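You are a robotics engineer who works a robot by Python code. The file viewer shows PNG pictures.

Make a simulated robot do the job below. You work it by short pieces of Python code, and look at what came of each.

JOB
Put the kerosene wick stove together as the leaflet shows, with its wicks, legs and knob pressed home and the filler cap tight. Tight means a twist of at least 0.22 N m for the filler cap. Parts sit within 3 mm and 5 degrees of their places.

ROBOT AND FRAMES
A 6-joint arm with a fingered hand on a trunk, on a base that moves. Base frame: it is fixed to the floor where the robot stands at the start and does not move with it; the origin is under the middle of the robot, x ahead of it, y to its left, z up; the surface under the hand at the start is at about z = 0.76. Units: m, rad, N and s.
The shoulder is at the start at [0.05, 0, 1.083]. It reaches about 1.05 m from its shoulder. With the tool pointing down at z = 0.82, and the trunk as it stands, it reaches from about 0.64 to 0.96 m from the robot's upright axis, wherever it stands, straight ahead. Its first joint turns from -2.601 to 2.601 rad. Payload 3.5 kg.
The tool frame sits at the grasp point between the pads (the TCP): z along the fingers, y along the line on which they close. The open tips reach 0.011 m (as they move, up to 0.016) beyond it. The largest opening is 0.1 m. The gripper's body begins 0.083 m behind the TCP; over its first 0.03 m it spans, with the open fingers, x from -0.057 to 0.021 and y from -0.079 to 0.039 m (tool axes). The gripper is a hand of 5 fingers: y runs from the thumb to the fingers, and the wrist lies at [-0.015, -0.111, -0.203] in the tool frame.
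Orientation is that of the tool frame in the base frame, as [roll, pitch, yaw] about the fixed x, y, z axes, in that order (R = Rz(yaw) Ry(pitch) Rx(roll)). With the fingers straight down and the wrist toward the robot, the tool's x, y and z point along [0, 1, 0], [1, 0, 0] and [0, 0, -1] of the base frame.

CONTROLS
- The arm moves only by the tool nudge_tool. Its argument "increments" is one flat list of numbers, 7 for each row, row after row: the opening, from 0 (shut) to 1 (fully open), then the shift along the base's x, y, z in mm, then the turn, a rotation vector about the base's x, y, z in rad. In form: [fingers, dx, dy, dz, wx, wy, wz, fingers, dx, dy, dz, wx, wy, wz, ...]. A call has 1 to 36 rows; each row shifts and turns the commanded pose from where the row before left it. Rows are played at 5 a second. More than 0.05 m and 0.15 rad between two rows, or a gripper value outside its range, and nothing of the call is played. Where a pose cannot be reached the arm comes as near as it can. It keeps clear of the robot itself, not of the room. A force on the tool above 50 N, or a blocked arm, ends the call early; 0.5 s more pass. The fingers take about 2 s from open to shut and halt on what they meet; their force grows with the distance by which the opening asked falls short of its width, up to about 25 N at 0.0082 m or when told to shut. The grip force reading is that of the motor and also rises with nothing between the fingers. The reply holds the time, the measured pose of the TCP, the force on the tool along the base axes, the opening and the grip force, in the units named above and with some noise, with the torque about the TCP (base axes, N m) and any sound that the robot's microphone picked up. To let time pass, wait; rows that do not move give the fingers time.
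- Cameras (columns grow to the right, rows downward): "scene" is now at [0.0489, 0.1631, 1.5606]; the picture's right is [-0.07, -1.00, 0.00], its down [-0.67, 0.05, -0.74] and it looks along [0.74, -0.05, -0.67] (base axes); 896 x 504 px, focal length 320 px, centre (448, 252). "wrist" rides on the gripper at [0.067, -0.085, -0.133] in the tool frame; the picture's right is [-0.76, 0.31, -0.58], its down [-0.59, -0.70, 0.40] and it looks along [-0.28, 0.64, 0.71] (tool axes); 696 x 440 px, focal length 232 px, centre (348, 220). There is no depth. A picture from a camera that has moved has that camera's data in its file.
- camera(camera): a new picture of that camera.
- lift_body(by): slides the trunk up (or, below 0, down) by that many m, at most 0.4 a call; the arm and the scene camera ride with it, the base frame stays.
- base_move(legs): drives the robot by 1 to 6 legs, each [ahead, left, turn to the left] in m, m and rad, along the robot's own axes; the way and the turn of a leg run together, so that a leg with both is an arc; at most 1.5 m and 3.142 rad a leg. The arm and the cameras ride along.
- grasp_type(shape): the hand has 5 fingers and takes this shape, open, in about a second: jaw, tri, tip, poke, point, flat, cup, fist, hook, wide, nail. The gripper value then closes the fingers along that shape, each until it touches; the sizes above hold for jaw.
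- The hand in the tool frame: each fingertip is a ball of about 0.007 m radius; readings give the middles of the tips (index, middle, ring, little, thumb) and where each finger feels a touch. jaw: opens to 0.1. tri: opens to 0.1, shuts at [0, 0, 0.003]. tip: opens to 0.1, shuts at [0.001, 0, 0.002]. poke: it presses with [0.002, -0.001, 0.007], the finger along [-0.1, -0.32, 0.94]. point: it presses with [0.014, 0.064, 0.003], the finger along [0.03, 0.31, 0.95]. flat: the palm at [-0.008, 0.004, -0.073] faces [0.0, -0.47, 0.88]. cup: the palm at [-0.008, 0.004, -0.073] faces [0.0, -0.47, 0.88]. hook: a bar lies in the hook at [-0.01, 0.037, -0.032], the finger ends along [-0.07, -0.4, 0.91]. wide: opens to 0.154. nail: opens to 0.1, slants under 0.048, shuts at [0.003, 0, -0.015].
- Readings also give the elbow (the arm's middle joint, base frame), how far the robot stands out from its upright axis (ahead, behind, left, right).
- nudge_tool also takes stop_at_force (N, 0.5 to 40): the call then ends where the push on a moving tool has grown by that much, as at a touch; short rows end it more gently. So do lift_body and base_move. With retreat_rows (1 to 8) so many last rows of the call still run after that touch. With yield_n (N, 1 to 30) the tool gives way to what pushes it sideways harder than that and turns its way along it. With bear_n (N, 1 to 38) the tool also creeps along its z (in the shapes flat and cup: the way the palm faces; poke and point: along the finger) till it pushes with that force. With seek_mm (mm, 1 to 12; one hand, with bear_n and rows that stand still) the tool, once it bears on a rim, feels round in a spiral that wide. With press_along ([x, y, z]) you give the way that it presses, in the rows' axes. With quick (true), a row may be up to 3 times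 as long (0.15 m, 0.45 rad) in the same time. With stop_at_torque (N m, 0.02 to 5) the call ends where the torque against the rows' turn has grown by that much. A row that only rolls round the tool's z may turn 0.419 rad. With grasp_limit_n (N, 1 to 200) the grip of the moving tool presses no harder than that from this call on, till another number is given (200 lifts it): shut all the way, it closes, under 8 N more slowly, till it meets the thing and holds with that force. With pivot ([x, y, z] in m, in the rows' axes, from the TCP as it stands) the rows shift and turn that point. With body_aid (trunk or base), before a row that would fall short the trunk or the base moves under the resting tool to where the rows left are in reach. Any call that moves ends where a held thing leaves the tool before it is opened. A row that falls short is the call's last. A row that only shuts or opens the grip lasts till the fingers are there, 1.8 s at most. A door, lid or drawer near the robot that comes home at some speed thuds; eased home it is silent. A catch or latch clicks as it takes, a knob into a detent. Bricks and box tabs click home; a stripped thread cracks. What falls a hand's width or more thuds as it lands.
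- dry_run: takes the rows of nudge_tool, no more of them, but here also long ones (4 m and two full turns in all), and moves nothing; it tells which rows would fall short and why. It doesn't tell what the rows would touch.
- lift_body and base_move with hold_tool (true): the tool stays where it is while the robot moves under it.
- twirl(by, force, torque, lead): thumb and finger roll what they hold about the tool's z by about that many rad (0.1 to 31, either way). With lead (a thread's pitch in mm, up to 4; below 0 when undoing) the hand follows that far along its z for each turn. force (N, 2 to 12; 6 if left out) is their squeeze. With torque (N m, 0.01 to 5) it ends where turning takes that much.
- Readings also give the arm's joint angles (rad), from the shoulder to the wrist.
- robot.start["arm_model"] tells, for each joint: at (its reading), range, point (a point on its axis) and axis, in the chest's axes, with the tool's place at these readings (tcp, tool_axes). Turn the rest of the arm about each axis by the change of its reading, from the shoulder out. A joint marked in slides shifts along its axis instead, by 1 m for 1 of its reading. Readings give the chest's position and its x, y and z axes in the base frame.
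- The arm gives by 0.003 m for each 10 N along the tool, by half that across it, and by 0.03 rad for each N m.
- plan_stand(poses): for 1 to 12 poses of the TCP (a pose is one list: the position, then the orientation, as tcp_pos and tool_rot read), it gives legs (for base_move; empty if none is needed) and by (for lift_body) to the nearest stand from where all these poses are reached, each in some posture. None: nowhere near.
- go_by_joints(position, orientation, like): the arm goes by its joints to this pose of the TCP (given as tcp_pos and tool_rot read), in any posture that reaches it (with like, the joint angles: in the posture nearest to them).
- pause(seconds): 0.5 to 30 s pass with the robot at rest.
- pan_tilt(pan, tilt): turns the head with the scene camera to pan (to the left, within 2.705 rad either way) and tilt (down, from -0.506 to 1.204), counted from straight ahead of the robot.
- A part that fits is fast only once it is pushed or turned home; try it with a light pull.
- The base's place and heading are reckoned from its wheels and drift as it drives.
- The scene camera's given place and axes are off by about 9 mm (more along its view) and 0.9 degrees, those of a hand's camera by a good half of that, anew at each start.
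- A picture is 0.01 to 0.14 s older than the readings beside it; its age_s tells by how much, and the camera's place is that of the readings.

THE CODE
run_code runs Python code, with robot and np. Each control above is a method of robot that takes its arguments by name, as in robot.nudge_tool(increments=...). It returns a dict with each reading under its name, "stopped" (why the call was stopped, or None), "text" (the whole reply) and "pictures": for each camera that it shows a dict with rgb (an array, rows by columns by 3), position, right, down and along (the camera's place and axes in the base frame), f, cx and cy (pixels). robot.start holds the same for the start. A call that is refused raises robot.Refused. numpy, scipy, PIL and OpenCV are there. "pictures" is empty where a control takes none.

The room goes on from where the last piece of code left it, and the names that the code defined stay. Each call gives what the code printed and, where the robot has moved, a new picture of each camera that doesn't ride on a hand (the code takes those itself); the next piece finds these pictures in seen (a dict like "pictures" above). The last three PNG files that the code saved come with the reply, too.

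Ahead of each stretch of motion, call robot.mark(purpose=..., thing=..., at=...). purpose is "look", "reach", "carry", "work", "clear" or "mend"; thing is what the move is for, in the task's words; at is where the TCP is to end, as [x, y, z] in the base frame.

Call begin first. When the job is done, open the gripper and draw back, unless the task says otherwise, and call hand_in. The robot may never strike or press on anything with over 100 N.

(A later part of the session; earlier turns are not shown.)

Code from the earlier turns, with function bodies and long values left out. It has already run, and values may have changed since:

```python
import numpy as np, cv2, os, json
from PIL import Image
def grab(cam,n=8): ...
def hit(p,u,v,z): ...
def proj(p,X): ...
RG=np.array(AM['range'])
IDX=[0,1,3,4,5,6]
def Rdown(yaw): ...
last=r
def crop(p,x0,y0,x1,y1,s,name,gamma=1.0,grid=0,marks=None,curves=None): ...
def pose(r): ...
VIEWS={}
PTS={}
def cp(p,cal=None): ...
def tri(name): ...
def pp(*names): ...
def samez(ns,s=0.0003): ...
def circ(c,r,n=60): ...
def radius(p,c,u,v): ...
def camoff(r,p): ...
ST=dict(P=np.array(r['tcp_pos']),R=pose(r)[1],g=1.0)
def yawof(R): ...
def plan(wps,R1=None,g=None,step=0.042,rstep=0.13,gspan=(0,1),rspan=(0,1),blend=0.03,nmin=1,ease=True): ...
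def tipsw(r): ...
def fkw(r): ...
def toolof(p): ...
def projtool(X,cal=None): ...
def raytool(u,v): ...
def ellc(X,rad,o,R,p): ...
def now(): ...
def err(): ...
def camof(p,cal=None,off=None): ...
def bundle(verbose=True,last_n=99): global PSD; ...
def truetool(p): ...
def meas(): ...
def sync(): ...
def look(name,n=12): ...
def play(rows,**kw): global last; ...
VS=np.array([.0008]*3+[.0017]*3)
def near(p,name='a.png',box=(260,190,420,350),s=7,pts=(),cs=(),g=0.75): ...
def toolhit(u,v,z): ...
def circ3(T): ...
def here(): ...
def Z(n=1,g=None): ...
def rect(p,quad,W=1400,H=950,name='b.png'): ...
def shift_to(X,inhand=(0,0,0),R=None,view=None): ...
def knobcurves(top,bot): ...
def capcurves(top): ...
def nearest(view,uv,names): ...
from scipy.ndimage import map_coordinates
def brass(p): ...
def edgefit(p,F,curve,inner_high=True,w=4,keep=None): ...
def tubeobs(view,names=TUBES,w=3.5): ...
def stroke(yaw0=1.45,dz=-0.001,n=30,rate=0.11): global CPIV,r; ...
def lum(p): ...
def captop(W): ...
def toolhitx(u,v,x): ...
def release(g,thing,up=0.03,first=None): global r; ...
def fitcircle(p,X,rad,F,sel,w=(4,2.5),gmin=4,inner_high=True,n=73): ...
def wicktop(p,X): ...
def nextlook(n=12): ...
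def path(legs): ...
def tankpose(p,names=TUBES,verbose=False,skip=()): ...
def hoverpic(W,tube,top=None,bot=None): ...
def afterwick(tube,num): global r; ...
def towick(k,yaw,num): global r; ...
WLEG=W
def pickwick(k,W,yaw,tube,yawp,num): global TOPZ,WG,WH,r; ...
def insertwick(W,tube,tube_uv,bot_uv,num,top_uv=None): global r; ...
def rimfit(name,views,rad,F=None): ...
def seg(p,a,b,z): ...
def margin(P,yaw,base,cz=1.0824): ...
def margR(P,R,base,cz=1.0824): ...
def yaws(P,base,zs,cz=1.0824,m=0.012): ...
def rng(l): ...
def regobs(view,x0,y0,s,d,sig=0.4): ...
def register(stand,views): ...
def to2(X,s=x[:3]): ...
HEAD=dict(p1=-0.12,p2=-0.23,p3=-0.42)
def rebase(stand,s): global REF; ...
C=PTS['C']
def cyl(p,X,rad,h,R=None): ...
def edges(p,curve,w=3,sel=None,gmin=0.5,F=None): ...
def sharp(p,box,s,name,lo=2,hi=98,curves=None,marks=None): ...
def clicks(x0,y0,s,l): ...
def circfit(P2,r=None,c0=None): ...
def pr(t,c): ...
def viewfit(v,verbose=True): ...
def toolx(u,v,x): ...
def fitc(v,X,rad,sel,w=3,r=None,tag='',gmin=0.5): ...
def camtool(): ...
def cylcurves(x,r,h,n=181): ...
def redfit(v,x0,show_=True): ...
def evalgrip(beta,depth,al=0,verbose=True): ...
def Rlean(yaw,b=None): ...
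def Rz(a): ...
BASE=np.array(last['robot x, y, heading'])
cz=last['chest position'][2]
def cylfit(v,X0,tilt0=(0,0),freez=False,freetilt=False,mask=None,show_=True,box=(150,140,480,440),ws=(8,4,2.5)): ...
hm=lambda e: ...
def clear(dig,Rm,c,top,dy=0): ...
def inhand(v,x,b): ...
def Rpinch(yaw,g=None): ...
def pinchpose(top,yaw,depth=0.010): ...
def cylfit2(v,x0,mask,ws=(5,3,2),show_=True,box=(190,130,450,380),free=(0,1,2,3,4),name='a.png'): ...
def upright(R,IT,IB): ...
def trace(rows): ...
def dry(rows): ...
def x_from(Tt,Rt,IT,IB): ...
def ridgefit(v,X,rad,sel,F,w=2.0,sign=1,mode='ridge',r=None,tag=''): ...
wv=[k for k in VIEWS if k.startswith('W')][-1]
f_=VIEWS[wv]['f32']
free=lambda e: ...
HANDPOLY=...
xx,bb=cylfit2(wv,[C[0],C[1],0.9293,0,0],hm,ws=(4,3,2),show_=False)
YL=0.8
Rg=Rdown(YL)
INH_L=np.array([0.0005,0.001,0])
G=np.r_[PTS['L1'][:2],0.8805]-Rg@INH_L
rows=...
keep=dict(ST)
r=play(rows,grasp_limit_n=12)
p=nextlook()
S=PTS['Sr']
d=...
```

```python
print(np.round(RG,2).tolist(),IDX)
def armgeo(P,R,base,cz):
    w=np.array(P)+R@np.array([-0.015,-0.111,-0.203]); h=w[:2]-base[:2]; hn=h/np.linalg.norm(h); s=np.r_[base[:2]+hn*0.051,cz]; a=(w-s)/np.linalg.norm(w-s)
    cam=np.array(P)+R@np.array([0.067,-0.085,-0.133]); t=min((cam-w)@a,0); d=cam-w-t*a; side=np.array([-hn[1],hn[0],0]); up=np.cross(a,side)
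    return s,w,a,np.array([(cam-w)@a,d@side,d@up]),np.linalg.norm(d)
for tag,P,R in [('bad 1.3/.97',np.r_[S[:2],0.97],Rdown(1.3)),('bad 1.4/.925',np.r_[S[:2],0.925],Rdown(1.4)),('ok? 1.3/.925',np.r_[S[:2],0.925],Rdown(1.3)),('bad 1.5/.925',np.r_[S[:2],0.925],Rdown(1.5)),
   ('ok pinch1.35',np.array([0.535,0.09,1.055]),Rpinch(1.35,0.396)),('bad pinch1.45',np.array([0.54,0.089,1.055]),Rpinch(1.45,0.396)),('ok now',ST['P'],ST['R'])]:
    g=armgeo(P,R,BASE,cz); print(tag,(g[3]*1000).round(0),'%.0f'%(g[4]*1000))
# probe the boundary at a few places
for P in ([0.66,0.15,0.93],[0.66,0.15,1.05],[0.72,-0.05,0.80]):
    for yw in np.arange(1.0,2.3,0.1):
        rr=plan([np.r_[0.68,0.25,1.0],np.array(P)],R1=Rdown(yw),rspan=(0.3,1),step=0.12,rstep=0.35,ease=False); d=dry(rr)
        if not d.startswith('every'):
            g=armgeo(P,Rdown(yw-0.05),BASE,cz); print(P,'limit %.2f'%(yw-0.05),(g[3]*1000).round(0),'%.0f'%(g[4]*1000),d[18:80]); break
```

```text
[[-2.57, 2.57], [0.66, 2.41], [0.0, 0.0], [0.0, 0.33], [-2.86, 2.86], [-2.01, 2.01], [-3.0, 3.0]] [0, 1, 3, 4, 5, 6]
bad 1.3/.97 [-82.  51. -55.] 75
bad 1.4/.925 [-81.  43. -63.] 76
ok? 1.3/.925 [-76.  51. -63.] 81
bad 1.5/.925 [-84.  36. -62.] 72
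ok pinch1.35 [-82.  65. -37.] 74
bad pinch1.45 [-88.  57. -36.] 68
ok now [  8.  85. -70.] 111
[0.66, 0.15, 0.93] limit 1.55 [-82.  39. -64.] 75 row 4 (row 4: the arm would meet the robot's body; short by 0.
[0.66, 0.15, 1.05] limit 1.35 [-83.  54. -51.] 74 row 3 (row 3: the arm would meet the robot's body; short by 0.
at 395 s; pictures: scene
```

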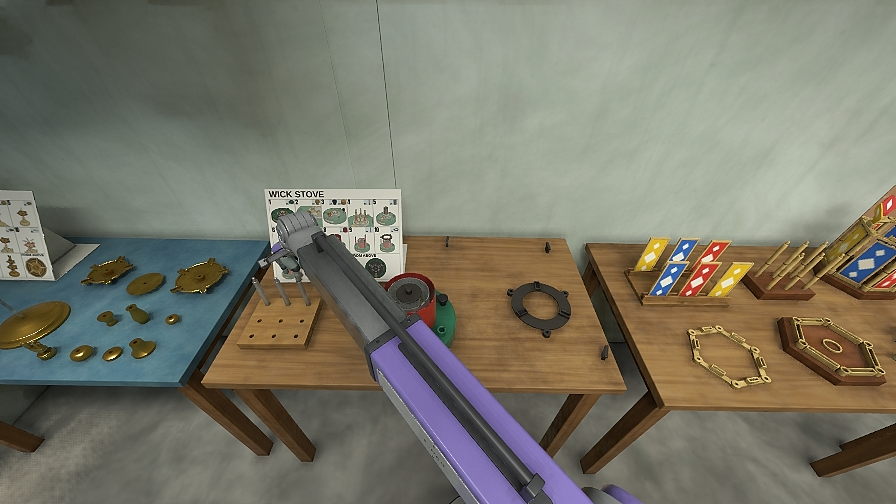

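```python
def tile(items,name,s=10):
    ims=[]
    for p,box in items:
        a=p['f32'].copy(); a=a+1.0*(a-cv2.GaussianBlur(a,(0,0),1.2)); x0,y0,x1,y1=box; a=a[y0:y1,x0:x1]; l,h=np.percentile(a,[0.5,97]); a=np.clip((a-l)/(h-l),0,1)**0.7*255
        ims.append(cv2.resize(a,None,fx=s,fy=s,interpolation=cv2.INTER_CUBIC).clip(0,255).astype(np.uint8))
    H=max(i.shape[0] for i in ims); Image.fromarray(np.hstack([np.pad(i,((0,H-i.shape[0]),(0,4),(0,0))) for i in ims])).save(name)
tile([(VIEWS['W115'],(328,162,372,202)),(VIEWS['W118'],(316,162,360,202)),(VIEWS['W76'],(222,130,262,170))],'a.png',11)
tile([(WLEG,(110,0,230,115))],'b.png',10)
tile([(WLEG,(255,50,335,140)),(VIEWS['W87'],(125,100,210,168))],'c.png',8)
```

```text
at 395 s; pictures: a.png, b.png, c.png
```

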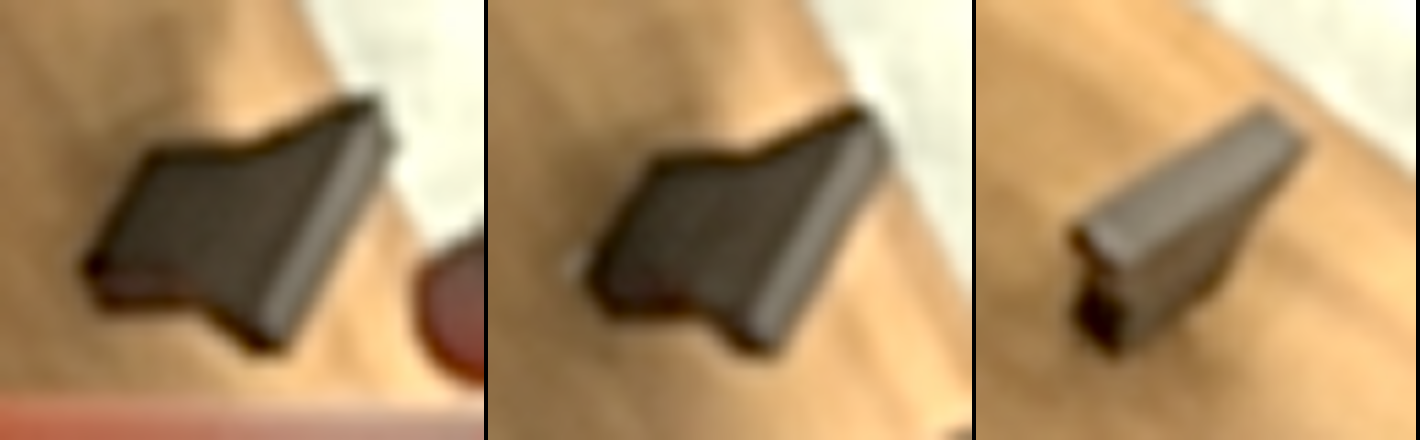

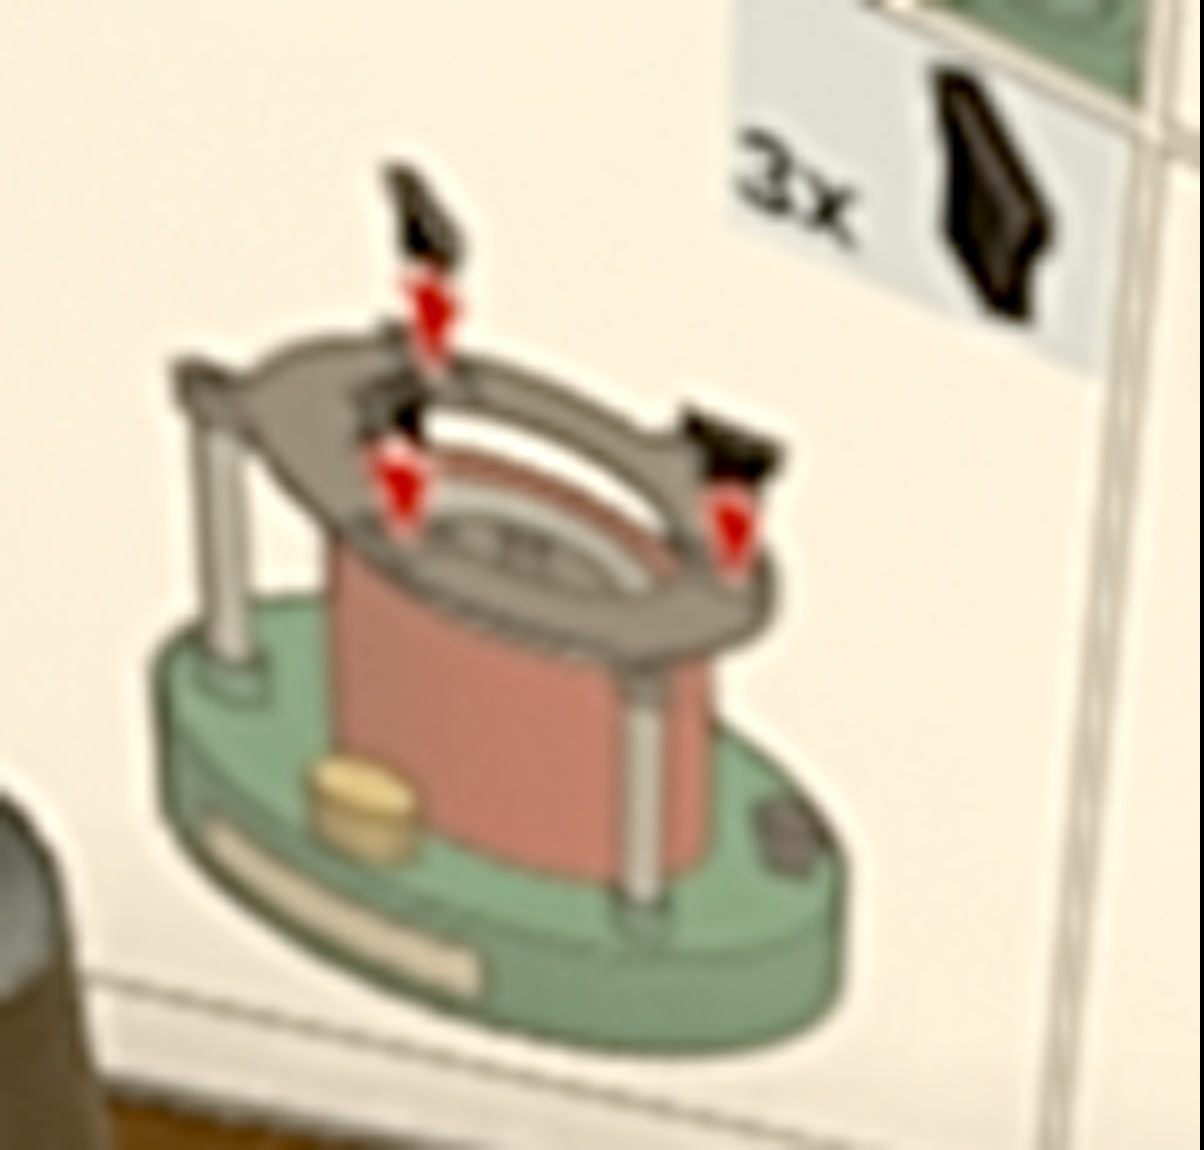

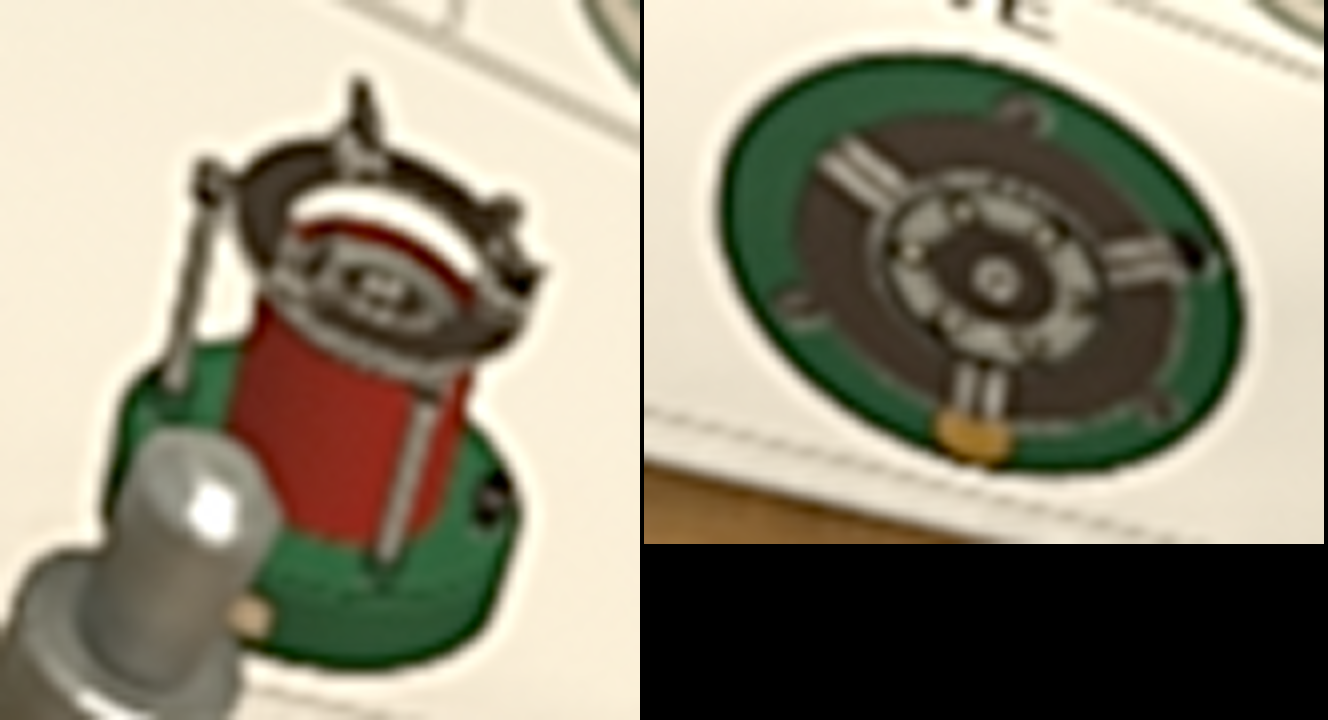

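```python
for v,(x0,y0),cl in [('W115',(328,162),dict(bf=(150,155),wf=(248,150),tf=(365,97),tn=(258,338),wn=(188,275),bn=(88,262))),('W118',(316,162),dict(bf=(167,162),wf=(269,160),tf=(368,103),tn=(254,335),wn=(195,285),bn=(102,275)))]:
    q=cp(VIEWS[v]); uv={k:(x0+a/11,y0+b/11) for k,(a,b) in cl.items()}; A=hit(q,*uv['bn'],0.761); B=hit(q,*uv['bf'],0.761); e=(B-A)/np.linalg.norm(B-A); n=np.array([-e[1],e[0],0]); M=0.5*(A+B)
    print(v,'foot mid',(M*1000).round(1),'heading %.2f'%np.arctan2(e[1],e[0]),end=' ')
    for k,w in uv.items():
        d=hit(q,*w,0.761)-q['position']; X=q['position']+d*((M-q['position'])@n)/(d@n); print(k,np.round([(X-M)@e*1000,(X[2]-0.761)*1000],1),end=' ')
    print()
def marg2(P,R,base,cz):
    return min(margR(P,R,base,cz),armgeo(P,R,base,cz)[4]-0.072)
ang=[np.arctan2(*(PTS[k]-C)[[1,0]]) for k in('Sl','Sr','Sf')]; A0=np.angle(np.exp(3j*np.array(ang)).sum())/3; print('leg angle',A0)
SLOT={k:A0+a for k,a in dict(near=np.pi,fl=np.pi/3,fr=-np.pi/3).items()}
def best(P,yws,zs,base,cz): return max((min(marg2(np.r_[P[:2],z],Rdown(y),base,cz) for z in zs),round(float(y),2)) for y in yws)
def tasks(base,cz):
    o={}
    o['Sr']=best(PTS['Sr'],np.arange(-0.6,1.6,0.15),(0.925,0.98),base,cz)
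    for k,a in SLOT.items(): o[k]=best(C+0.073*np.array([np.cos(a),np.sin(a),0]),[np.angle(np.exp(1j*(a+s*np.pi/2))) for s in(1,-1)],(0.97,1.0),base,cz)
    for k in('p1','p2','p3'): o[k]=best(PTS[k],[HEAD[k]+s*np.pi/2 for s in(1,-1)],(0.785,0.83),base,cz)
    return o
res=[]
for bx in np.arange(-0.16,0.101,0.02):
    for by in np.arange(-0.4,0.21,0.04):
        for c2 in (0.9,0.98,1.0824,1.14,1.2):
            res.append((round(bx,2),round(by,2),c2,tasks(np.array([bx,by,0]),c2)))
for keys in (['near','fl','fr','p1','p2','p3'],['Sr','near','fl','fr','p3'],['near','fl','fr'],['fl','p1'],['fl','p2'],['fr','p1'],['fr','p2'],['near','p1'],['near','p2'],['near','p3'],['fl','fr','p1','p2'],['p1','p2']):
    b=sorted(res,key=lambda t:-min(t[3][k][0] for k in keys))[:2]
    for t in b: print(keys,t[:3],{k:(round(t[3][k][0]*1000),t[3][k][1]) for k in keys})
print('here',{k:(round(v[0]*1000),v[1]) for k,v in tasks(BASE,cz).items()})
```

```text
W115 foot mid [919.3  37.  761. ] heading -0.16 bf [9.5 0. ] wf [ 9.5 13.9] tf [18.1 26.3] tn [-22.5  28.7] wn [-12.1  15.1] bn [-9.5  0. ] 
W118 foot mid [919.3  36.7 761. ] heading -0.13 bf [10.  0.] wf [ 9.4 15.5] tf [18.8 25.7] tn [-20.3  26.8] wn [-12.   14.7] bn [-10.   0.] 
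leg angle -0.06775429770667339
['near', 'fl', 'fr', 'p1', 'p2', 'p3'] (np.float64(0.04), np.float64(-0.12), 0.98) {'near': (-16, 1.5), 'fl': (39, -0.59), 'fr': (-19, 0.46), 'p1': (24, -1.68), 'p2': (-12, 1.35), 'p3': (-13, 1.16)}
['near', 'fl', 'fr', 'p1', 'p2', 'p3'] (np.float64(0.06), np.float64(-0.04), 0.9) {'near': (-24, 1.5), 'fl': (36, -0.59), 'fr': (-12, 0.46), 'p1': (21, -1.68), 'p2': (-2, 1.35), 'p3': (-23, 1.16)}
['Sr', 'near', 'fl', 'fr', 'p3'] (np.float64(-0.16), np.float64(0.12), 1.2) {'Sr': (36, 0.45), 'near': (39, -1.64), 'fl': (39, -0.59), 'fr': (36, 0.46), 'p3': (39, -1.98)}
['Sr', 'near', 'fl', 'fr', 'p3'] (np.float64(-0.16), np.float64(0.04), 1.2) {'Sr': (35, 0.6), 'near': (36, -1.64), 'fl': (39, -0.59), 'fr': (38, 0.46), 'p3': (39, -1.98)}
['near', 'fl', 'fr'] (np.float64(-0.16), np.float64(0.08), 1.2) {'near': (39, -1.64), 'fl': (39, -0.59), 'fr': (37, 0.46)}
['near', 'fl', 'fr'] (np.float64(-0.14), np.float64(0.08), 1.2) {'near': (39, -1.64), 'fl': (39, -0.59), 'fr': (37, 0.46)}
['fl', 'p1'] (np.float64(0.06), np.float64(-0.36), 0.98) {'fl': (39, -0.59), 'p1': (39, -1.68)}
['fl', 'p1'] (np.float64(0.06), np.float64(-0.32), 0.98) {'fl': (39, -0.59), 'p1': (39, -1.68)}
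['fl', 'p2'] (np.float64(0.1), np.float64(-0.2), 1.14) {'fl': (39, -0.59), 'p2': (23, 1.35)}
['fl', 'p2'] (np.float64(0.1), np.float64(-0.16), 1.14) {'fl': (39, -0.59), 'p2': (22, 1.35)}
['fr', 'p1'] (np.float64(0.06), np.float64(-0.36), 0.98) {'fr': (39, 0.46), 'p1': (39, -1.68)}
['fr', 'p1'] (np.float64(0.06), np.float64(-0.32), 0.98) {'fr': (39, 0.46), 'p1': (39, -1.68)}
['fr', 'p2'] (np.float64(0.1), np.float64(-0.32), 0.98) {'fr': (27, 0.46), 'p2': (13, 1.35)}
['fr', 'p2'] (np.float64(0.1), np.float64(-0.28), 0.9) {'fr': (39, 0.46), 'p2': (12, 1.35)}
['near', 'p1'] (np.float64(0.1), np.float64(-0.4), 1.2) {'near': (35, 1.5), 'p1': (39, -1.68)}
['near', 'p1'] (np.float64(0.1), np.float64(-0.4), 1.14) {'near': (33, 1.5), 'p1': (39, -1.68)}
['near', 'p2'] (np.float64(0.1), np.float64(-0.32), 0.98) {'near': (20, 1.5), 'p2': (13, 1.35)}
['near', 'p2'] (np.float64(0.1), np.float64(-0.28), 0.9) {'near': (12, 1.5), 'p2': (12, 1.35)}
['near', 'p3'] (np.float64(-0.16), np.float64(0.08), 1.2) {'near': (39, -1.64), 'p3': (39, -1.98)}
['near', 'p3'] (np.float64(-0.16), np.float64(0.12), 1.2) {'near': (39, -1.64), 'p3': (39, -1.98)}
['fl', 'fr', 'p1', 'p2'] (np.float64(0.1), np.float64(-0.32), 0.98) {'fl': (34, -0.59), 'fr': (27, 0.46), 'p1': (39, -1.68), 'p2': (13, 1.35)}
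['fl', 'fr', 'p1', 'p2'] (np.float64(0.1), np.float64(-0.28), 0.9) {'fl': (18, -0.59), 'fr': (39, 0.46), 'p1': (36, -1.68), 'p2': (12, 1.35)}
['p1', 'p2'] (np.float64(0.1), np.float64(0.08), 0.98) {'p1': (33, -1.68), 'p2': (27, -1.79)}
['p1', 'p2'] (np.float64(0.1), np.float64(-0.2), 1.14) {'p1': (39, -1.68), 'p2': (23, 1.35)}
here {'Sr': (-3, 1.35), 'near': (-2, 1.5), 'fl': (39, -0.59), 'fr': (15, 0.46), 'p1': (-70, -1.68), 'p2': (-98, 1.35), 'p3': (24, -1.98)}
at 395 s; pictures: none, as the robot has not moved
```

```python
def legpick(k,yaw,force=12):
    global r,p
    sync(); Rg=Rdown(yaw); G=np.r_[PTS[k][:2],0.8805]-Rg@INH_L
    r=play(plan([G+[0,0,0.028],G],R1=Rg,step=0.016,blend=0.012))
    if r['stopped'] or abs(r['ft_force'][2])>2.5: print('unexpected'); return False
    p=nextlook(); e=truetool(p)[0]-G; print('miss',(e*1000).round(1))
    if np.linalg.norm(e[:2])>0.0013: r=play([[0.2,-e[0]*1000,-e[1]*1000,0,0,0,0]]+Z(1,0)+Z(2,0),grasp_limit_n=force)
    else: r=play(Z(1,0)+Z(3,0),grasp_limit_n=force)
    print(r['fingertips']); p=nextlook(); return True
INH_L=np.array([0.0008,0.0012,0])
legpick('L1',0.8)
near(p,'a.png',(240,190,400,340),7,pts=['L1','B1']);
```

```text
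t=395.9 n=5 P [623.9 462.7 881.1] yaw 0.796 err [-3.7 -1.8  0.6] [ 1.  4. -4.] F [1.2, -0.2, 0.2] T [0.02, 0.0, 0.01] gap 0.0324 grip 0.1 
miss [-3.7 -1.8  0.6]
t=398.0 n=4 P [628.7 463.6 881.3] yaw 0.798 err [-2.5 -2.8  0.8] [ 1.  4. -2.] F [-0.5, 0.6, 0.1] T [0.01, -0.03, 0.0] gap 0.0096 grip 8.5 
     mean force : [0.05, 0.17, -0.05]
     touch : [[0.0057, 0.0071, 0.0024], [-0.0038, 0.0027, 0.0033], None, None, [0.0004, -0.0058, 0.0026]]
[[0.0085, 0.0112, 0.0023], [-0.009, 0.0064, 0.0028], [-0.0231, -0.018, -0.0456], [-0.032, -0.0163, -0.0543], [0.001, -0.012, 0.0021]]
a.png origin 240 190 scale 7
at 398 s; pictures: scene, a.png
```

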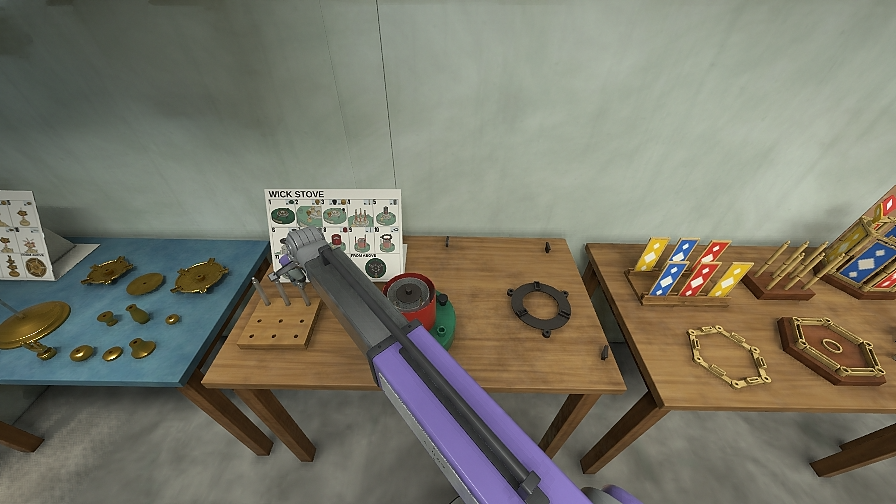

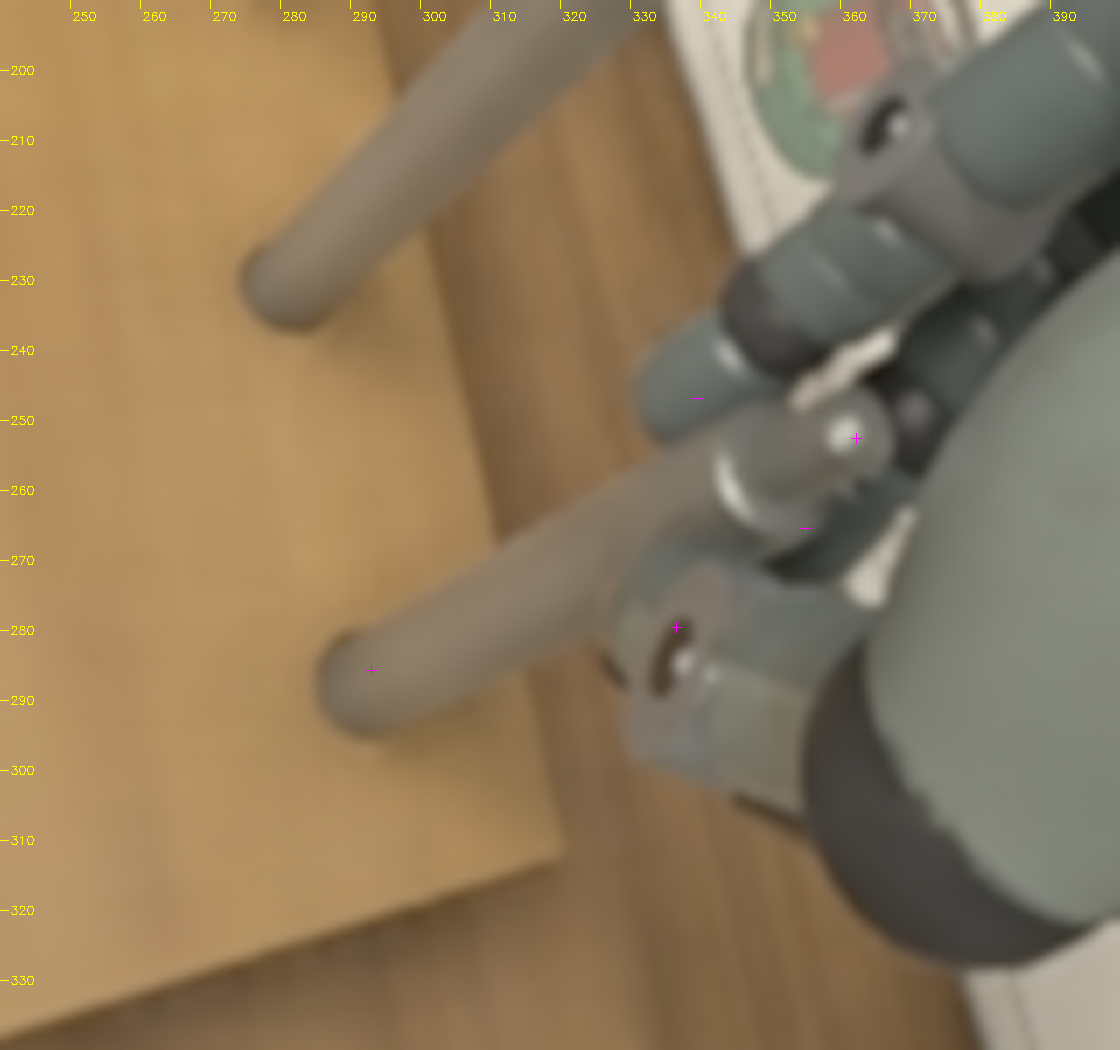

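```python
WL_rack=p
sync(); P0=ST['P'].copy(); ZB_l=P0[2]-0.7695
Rp=Rdown(-0.45); S=PTS['Sf']; H=np.r_[S[:2],0.8386+0.012+ZB_l]-Rp@INH_L
robot.mark(purpose='carry',thing='first leg',at=[float(v) for v in H-[0,0,0.028]])
rows=path([([P0+[0,0,0.03]],dict(step=0.012,ease=False)),([P0+[0,0,0.05],np.r_[0.648,0.36,0.975],np.r_[H[0]+0.005,H[1]+0.06,0.975],H],dict(R1=Rp,step=0.04,rspan=(0.08,0.92),blend=0.04))])
for P,R in trace(rows): b=P+R@[0,0,ZB_l]; print('%.0f/%.0f'%(np.linalg.norm(b[:2]-C[:2])*1000,b[2]*1000),end=' ')
d=dry(rows); print(d[:100]); assert d.startswith('every row')
r=play(rows); print(r['fingertips'])
p=nextlook(); v=list(VIEWS)[-1]; q=cp(p); Tt,Rt=truetool(p); print(v)
sharp(p,(255,230,385,325),9,'a.png',1,99,curves=[proj(q,circ(S,0.0115)),proj(q,circ(Tt+Rt@(INH_L+[0,0,ZB_l]),0.006))]);
```

```text
319/780 319/790 319/800 318/810 301/827 279/838 257/849 234/857 211/862 187/863 164/863 144/863 126/863 111/860 102/856 98/852 98/851 every row is in reach
t=401.9 n=17 P [643.  149.2 962. ] yaw -0.449 err [-1.5  0.7 -0.5] [-9. -1.  1.] F [-0.4, -0.5, -0.3] T [0.06, 0.02, 0.01] gap 0.0054 grip 12.2 
     touch : [[0.0058, 0.0076, 0.0033], [-0.0051, 0.0034, 0.001], None, None, [-0.0001, -0.0043, 0.0029]]
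[[0.0073, 0.0122, 0.0031], [-0.0088, 0.0019, 0.0021], [-0.0229, -0.0184, -0.0554], [-0.0319, -0.0162, -0.0631], [-0.0001, -0.0098, 0.002]]
W130
a.png origin 255 230 scale 9
at 402 s; pictures: scene, a.png
```

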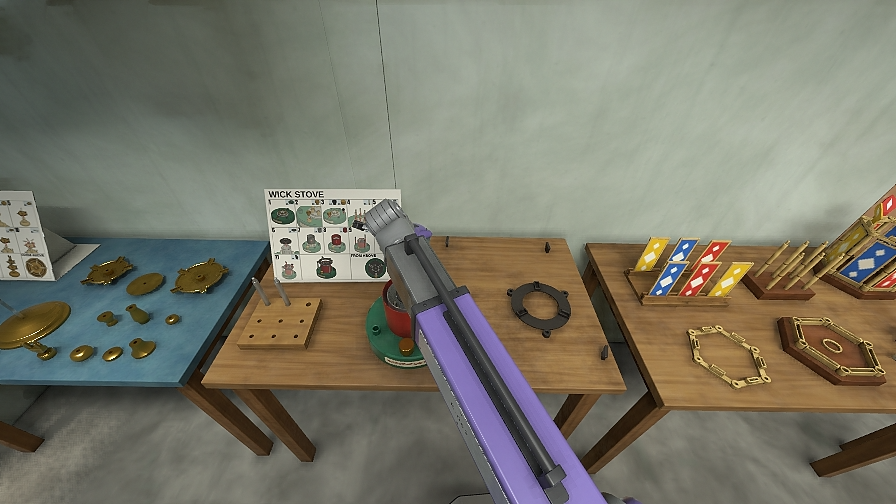

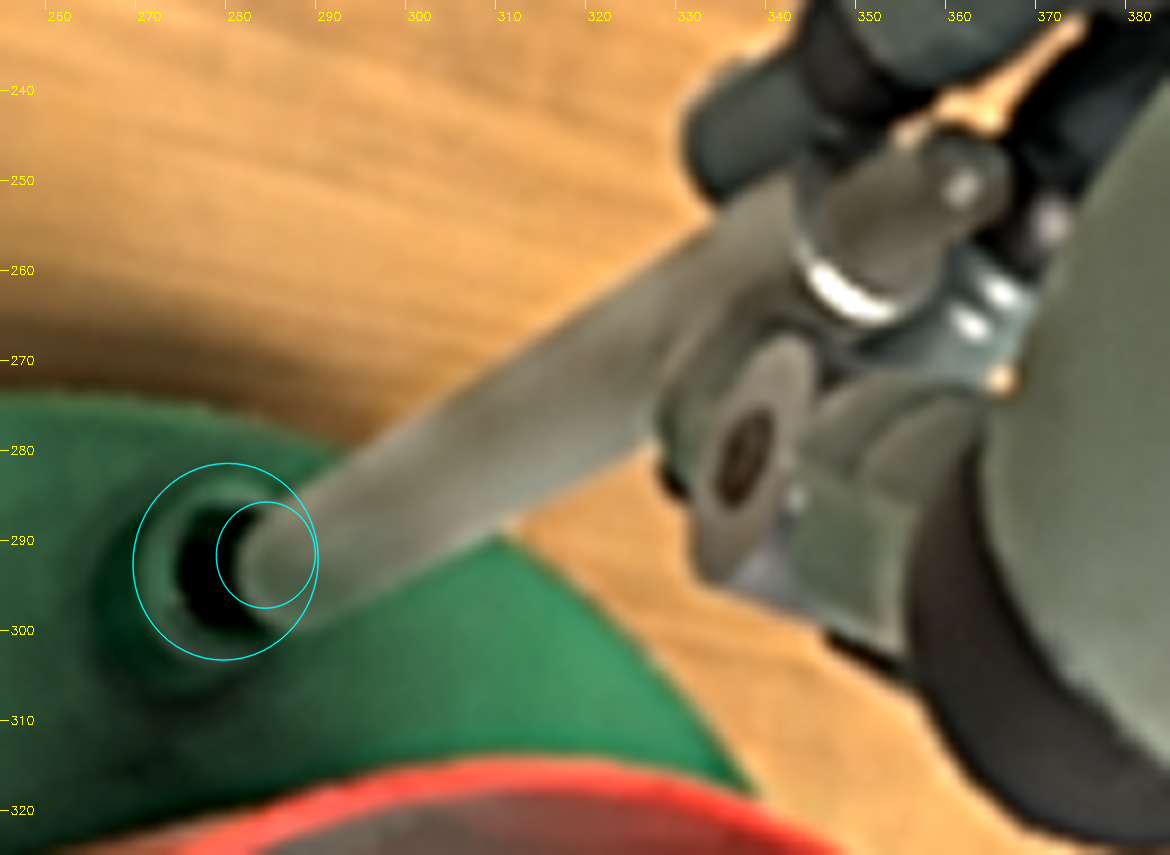

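```python
def legstate(v,sock,hole,foot,sh,ZB,zs=-0.0095):
    regobs(v,0,0,1,{sock:hole},0.3); viewfit(v); p=VIEWS[v]; Tt,Rt=truetool(p)
    F=toolhit(*foot,ZB); Sh=toolhit(*sh,zs); Fw=Tt+Rt@F; a=Rt@(F-Sh); a/=np.linalg.norm(a)
    print('in hand foot',(F*1000).round(1),'shoulder',(Sh*1000).round(1),'| foot off socket',((Fw-PTS[sock])*1000).round(1),'lean deg',np.degrees(a[:2]).round(1))
    return F,Sh,Tt,Rt
F,Sh,Tt,Rt=legstate('W130','Sf',(281,293.2),(286.8,293.8),(351.3,257.2),ZB_l)
# the same leg while still in the rack
pr_=VIEWS['W129']; print('rack: foot',(toolhit(292.6,287.8,0.8813-0.7886)*1000).round(1),'shoulder',(toolhit(350.7,258.3,-0.0095)*1000).round(1),'tip',(toolhit(361,251.5,-0.0205)*1000).round(1),'now tip',(toolhit(361.3,250.7,-0.0205)*1000).round(1))
print('radius',np.linalg.norm(toolhit(300,276.2,0.075)-toolhit(306.5,290.8,0.075))*500)
```

```text
W130 off [ 0.6  0.7 -0.1  0.9 -0.6  0.4] {'Sf': [-0.1, -0.1]}
in hand foot [ -2.5   0.4 111.8] shoulder [ 2.4  1.7 -9.5] | foot off socket [-2.8 -1.9 11.5] lean deg [-1.5 -2.2]
rack: foot [ 0.3  1.8 92.7] shoulder [ 2.5  0.7 -9.5] tip [  2.8   2.1 -20.5] now tip [  2.8   2.8 -20.5]
radius 7.460835613770445
at 402 s; pictures: none, as the robot has not moved
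```

```python
def leginsert(sock,F,Sh,Tt,Rt,stop=10):
    global r
    sync(); Sh2=Sh+np.array([-0.0009,0.0006,0]); Rn=upright(Rt,Sh2,F); dR=Rn@Rt.T; S=PTS[sock]
    P1=ST['P']+(S+[0,0,0.004]-Rn@F-Tt)
    r=play(plan([P1],R1=dR@ST['R'],step=0.004,rstep=0.02,nmin=2,ease=False))
    p=nextlook(6); T2,R2=truetool(p); e=(T2+R2@F-S)+ (Tt-VIEWS[v]['P']); print('   foot off before entry',(e*1000).round(1))
    fix=-e[:2]*1000 if np.linalg.norm(e[:2])>0.0007 else np.zeros(2)
    r=play([[0,fix[0],fix[1],-1.0,0,0,0]]+[[0,0,0,-3,0,0,0]]*9,stop_at_force=stop); print(r['fingertips'])
    P,R=meas(); print('foot z %.1f'%((P+R@F)[2]*1000))
leginsert('Sf',F,Sh,Tt,Rt)
p=nextlook(); q=cp(p)
sharp(p,(255,230,385,325),9,'a.png',1,99,curves=[proj(q,circ(PTS['Sf'],0.0115))]);
```

```text
t=402.8 n=3 P [643.5 146.2 955.8] yaw -0.449 err [ 0.7 -1.5  1.4] [ 2. -1.  0.] F [-0.1, 0.0, -0.2] T [-0.02, 0.02, 0.0] gap 0.0063 grip 12.3 
     touch : [[0.0055, 0.0076, 0.0038], [-0.0051, 0.0016, 0.0027], None, None, [0.0004, -0.0042, 0.0026]]
   foot off before entry [ 0.8 -1.4  5.4]
t=405.3 n=10 P [644.1 148.  928.7] yaw -0.450 err [ 2.1 -1.1  2.2] [ 2. -4.  0.] F [-0.9, -0.9, 6.2] T [-0.02, 0.02, 0.05] gap 0.0072 grip 12.5 
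     touch : [[0.0069, 0.0072, 0.0031], [-0.0056, 0.0021, 0.0031], None, None, [0.0002, -0.0036, 0.0015]]
     heard : snap
[[0.0096, 0.0112, 0.0023], [-0.0104, 0.0018, 0.0023], [-0.0229, -0.0184, -0.0554], [-0.0319, -0.0162, -0.0631], [-0.0009, -0.0094, 0.0022]]
foot z 816.9
a.png origin 255 230 scale 9
at 405 s; pictures: scene, a.png
```

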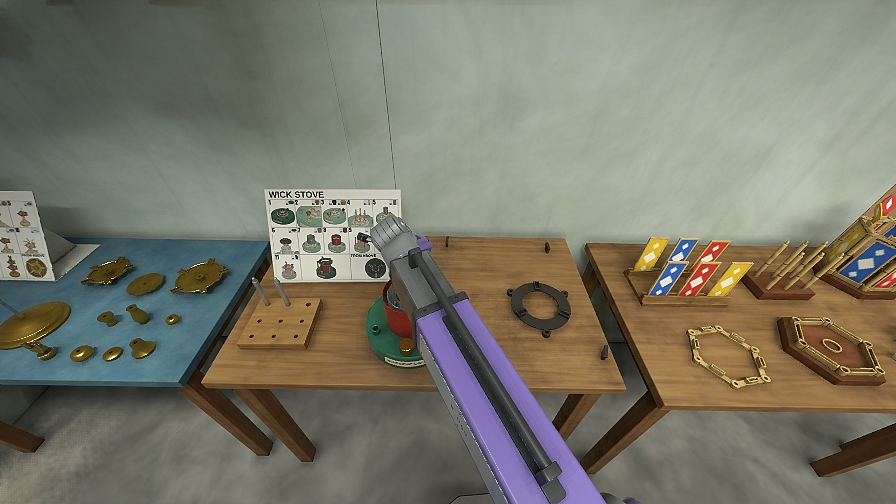

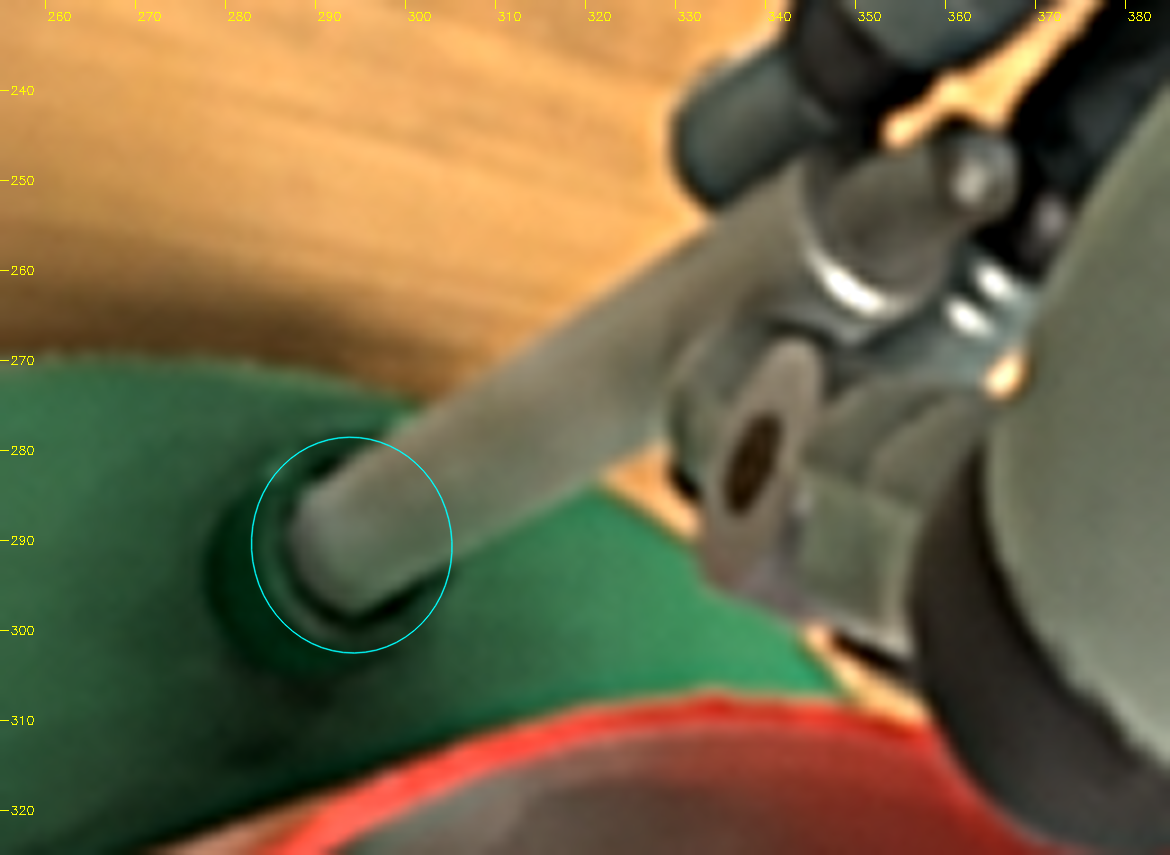

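```python
print(list(VIEWS.keys())[-8:], v, VS)
print(last['text'])
ps=grab('scene'); crop(ps,150,120,750,480,2,'a.png',0.8,50)
p=nextlook(); crop(p,0,0,696,440,2,'b.png',0.8,50)
```

```text
['W126', 'SG', 'W127', 'W128', 'W129', 'W130', 'W131', 'W132'] W130 [0.0008 0.0008 0.0008 0.0017 0.0017 0.0017]
clock: 405.3
tcp_pos: [0.6437, 0.1482, 0.9288]
tool_rot: [3.123, -0.033, 1.122]
ft_force: [-0.9, -0.9, 6.2]
wrist_torque: [-0.02, 0.02, 0.05]
finger_gap: 0.0072
grasp_force: 12.5
shape: tri
fingertips: [[0.0096, 0.0112, 0.0023], [-0.0104, 0.0018, 0.0023], [-0.0229, -0.0184, -0.0554], [-0.0319, -0.0162, -0.0631], [-0.0009, -0.0094, 0.0022]]
touch: [[0.0069, 0.0072, 0.0031], [-0.0056, 0.0021, 0.0031], -, -, [0.0002, -0.0036, 0.0015]]
joint angles: [-0.417, 1.653, 0.0, 0.101, -0.511, -1.218, 0.97]
elbow: [0.4425, 0.1351, 1.1258]
joints allow a turn about the tool's z of: [1.396, -2.094]
trunk travel left (down, up): [-0.578, 0.132]
robot x, y, heading: [-0.0436, -0.0659, 0.019]
stands out: [0.731, 0.338, 0.326, 0.31]
chest position: [-0.0445, -0.0679, 1.0834]
chest axes: [[0.9998, 0.0206, -0.0001], [-0.0206, 0.9998, -0.0009], [0.0001, 0.0009, 1.0]]
head pan, tilt: [-0.073, 0.737]
heard: snap
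a.png origin 150 120 scale 2
b.png origin 0 0 scale 2
at 405 s; pictures: a.png, b.png
```

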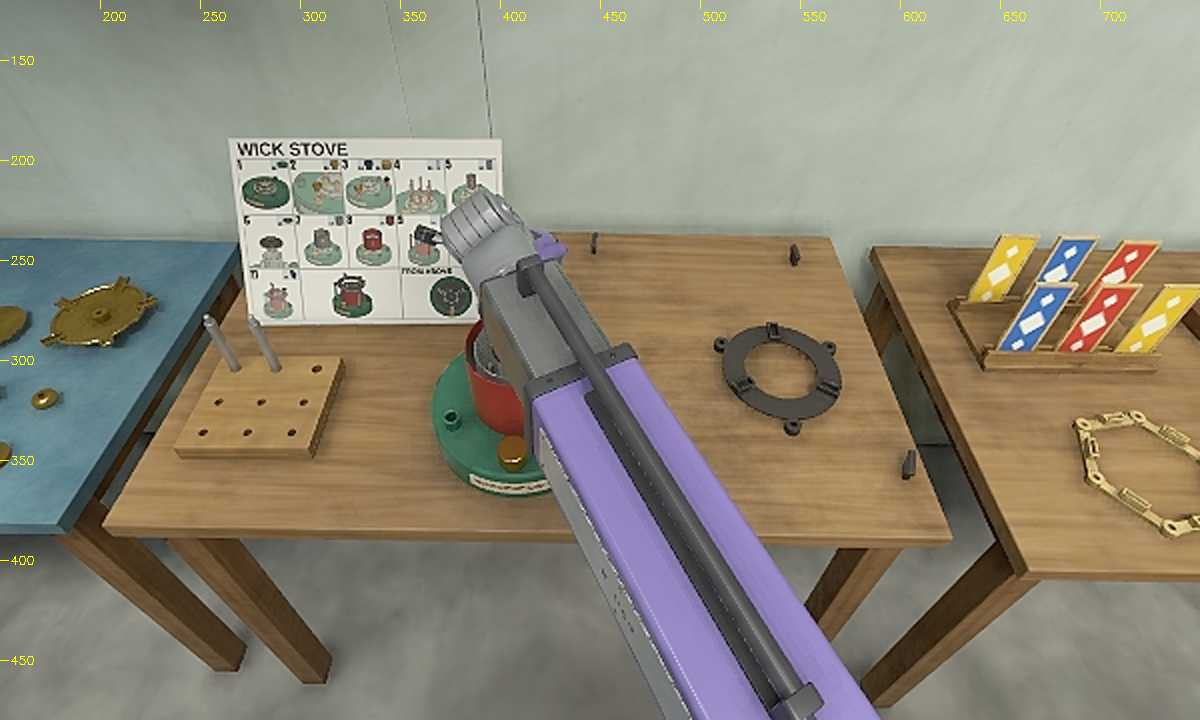

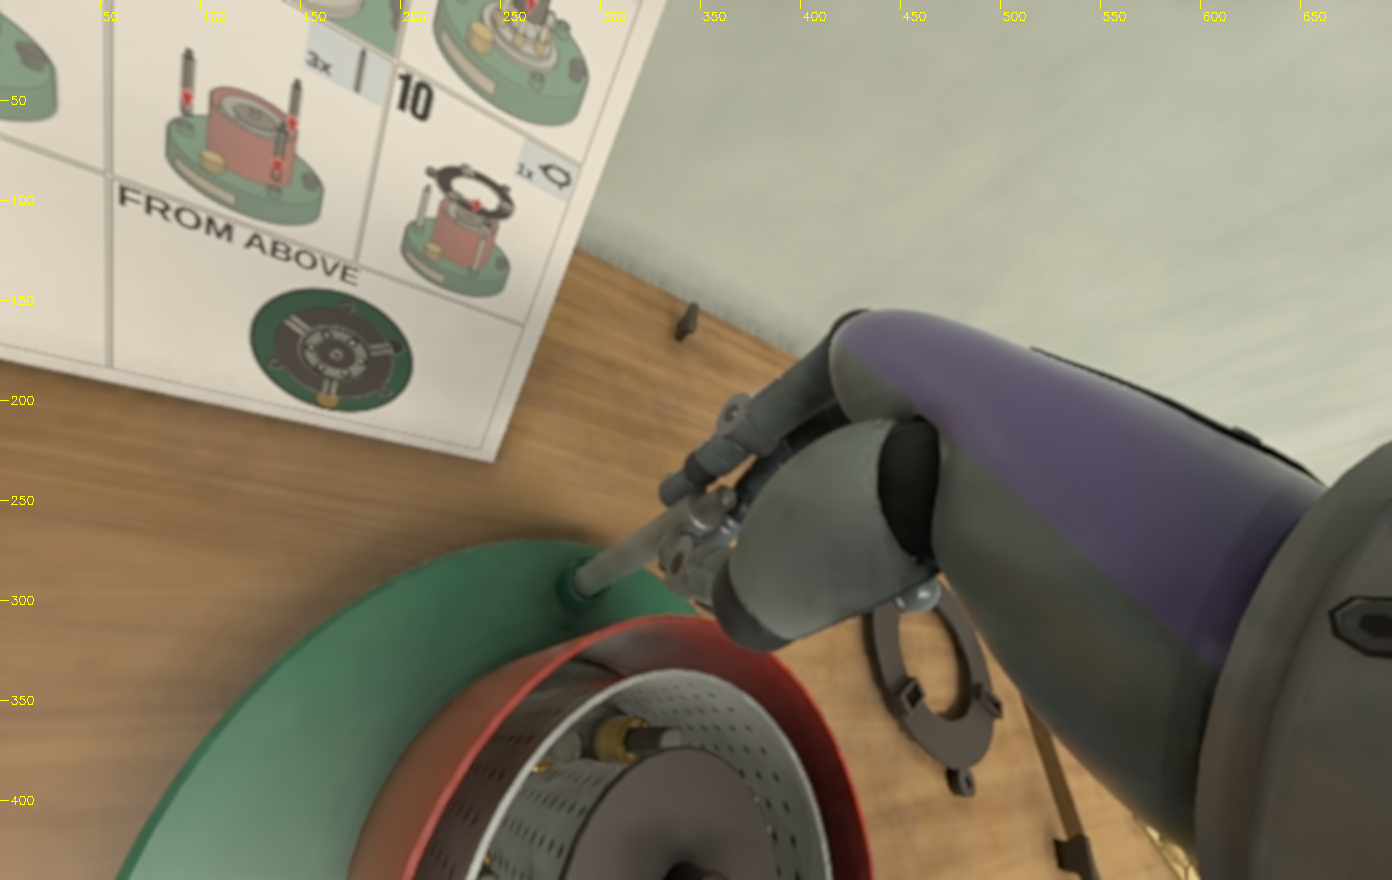

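```python
print(rng(yaws(PTS['L2'],BASE,(0.88,0.93),cz)), rng(yaws(PTS['Sl'],BASE,(0.925,0.98),cz)))
print([ (y,round(marg2(np.r_[PTS['L2'][:2],0.88],Rdown(y),BASE,cz),3)) for y in (0.5,0.7,0.9,1.1,1.3)])
print([ (y,round(marg2(np.r_[PTS['Sl'][:2],0.93],Rdown(y),BASE,cz),3),round(marg2(np.r_[PTS['Sl'][:2],0.975],Rdown(y),BASE,cz),3)) for y in (0.3,0.5,0.7,0.9,1.1,1.2,1.3,1.4)])
sync(); P0=ST['P'].copy()
robot.mark(purpose='clear',thing='first leg',at=[float(x) for x in P0+[0,0,0.055]])
rows=Z(1,0.23); ST['g']=0.23
r=play(rows+plan([P0+[0,0,0.02],P0+[0,0,0.055]],g=0.32,step=0.02,gspan=(0.3,1)))
p=nextlook(); crop(p,200,150,460,400,4,'b.png',0.8,10)
```

```text
[(-0.4, 1.6)] [(-1.3, -0.3), (1.0, 2.3)]
[(0.5, np.float64(0.039)), (0.7, np.float64(0.039)), (0.9, np.float64(0.039)), (1.1, np.float64(0.038)), (1.3, np.float64(0.035))]
[(0.3, np.float64(-0.011), np.float64(-0.004)), (0.5, np.float64(-0.011), np.float64(-0.004)), (0.7, np.float64(-0.005), np.float64(0.002)), (0.9, np.float64(0.006), np.float64(0.012)), (1.1, np.float64(0.021), np.float64(0.027)), (1.2, np.float64(0.027), np.float64(0.024)), (1.3, np.float64(0.023), np.float64(0.019)), (1.4, np.float64(0.018), np.float64(0.014))]
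t=409.6 n=6 P [643.  147.1 983.3] yaw -0.450 err [-1.  -1.  -0.4] [ 1.  3. -0.] F [0.2, 0.5, -0.2] T [0.02, 0.0, -0.02] gap 0.0296 grip 0.1 
b.png origin 200 150 scale 4
at 410 s; pictures: scene, b.png
```

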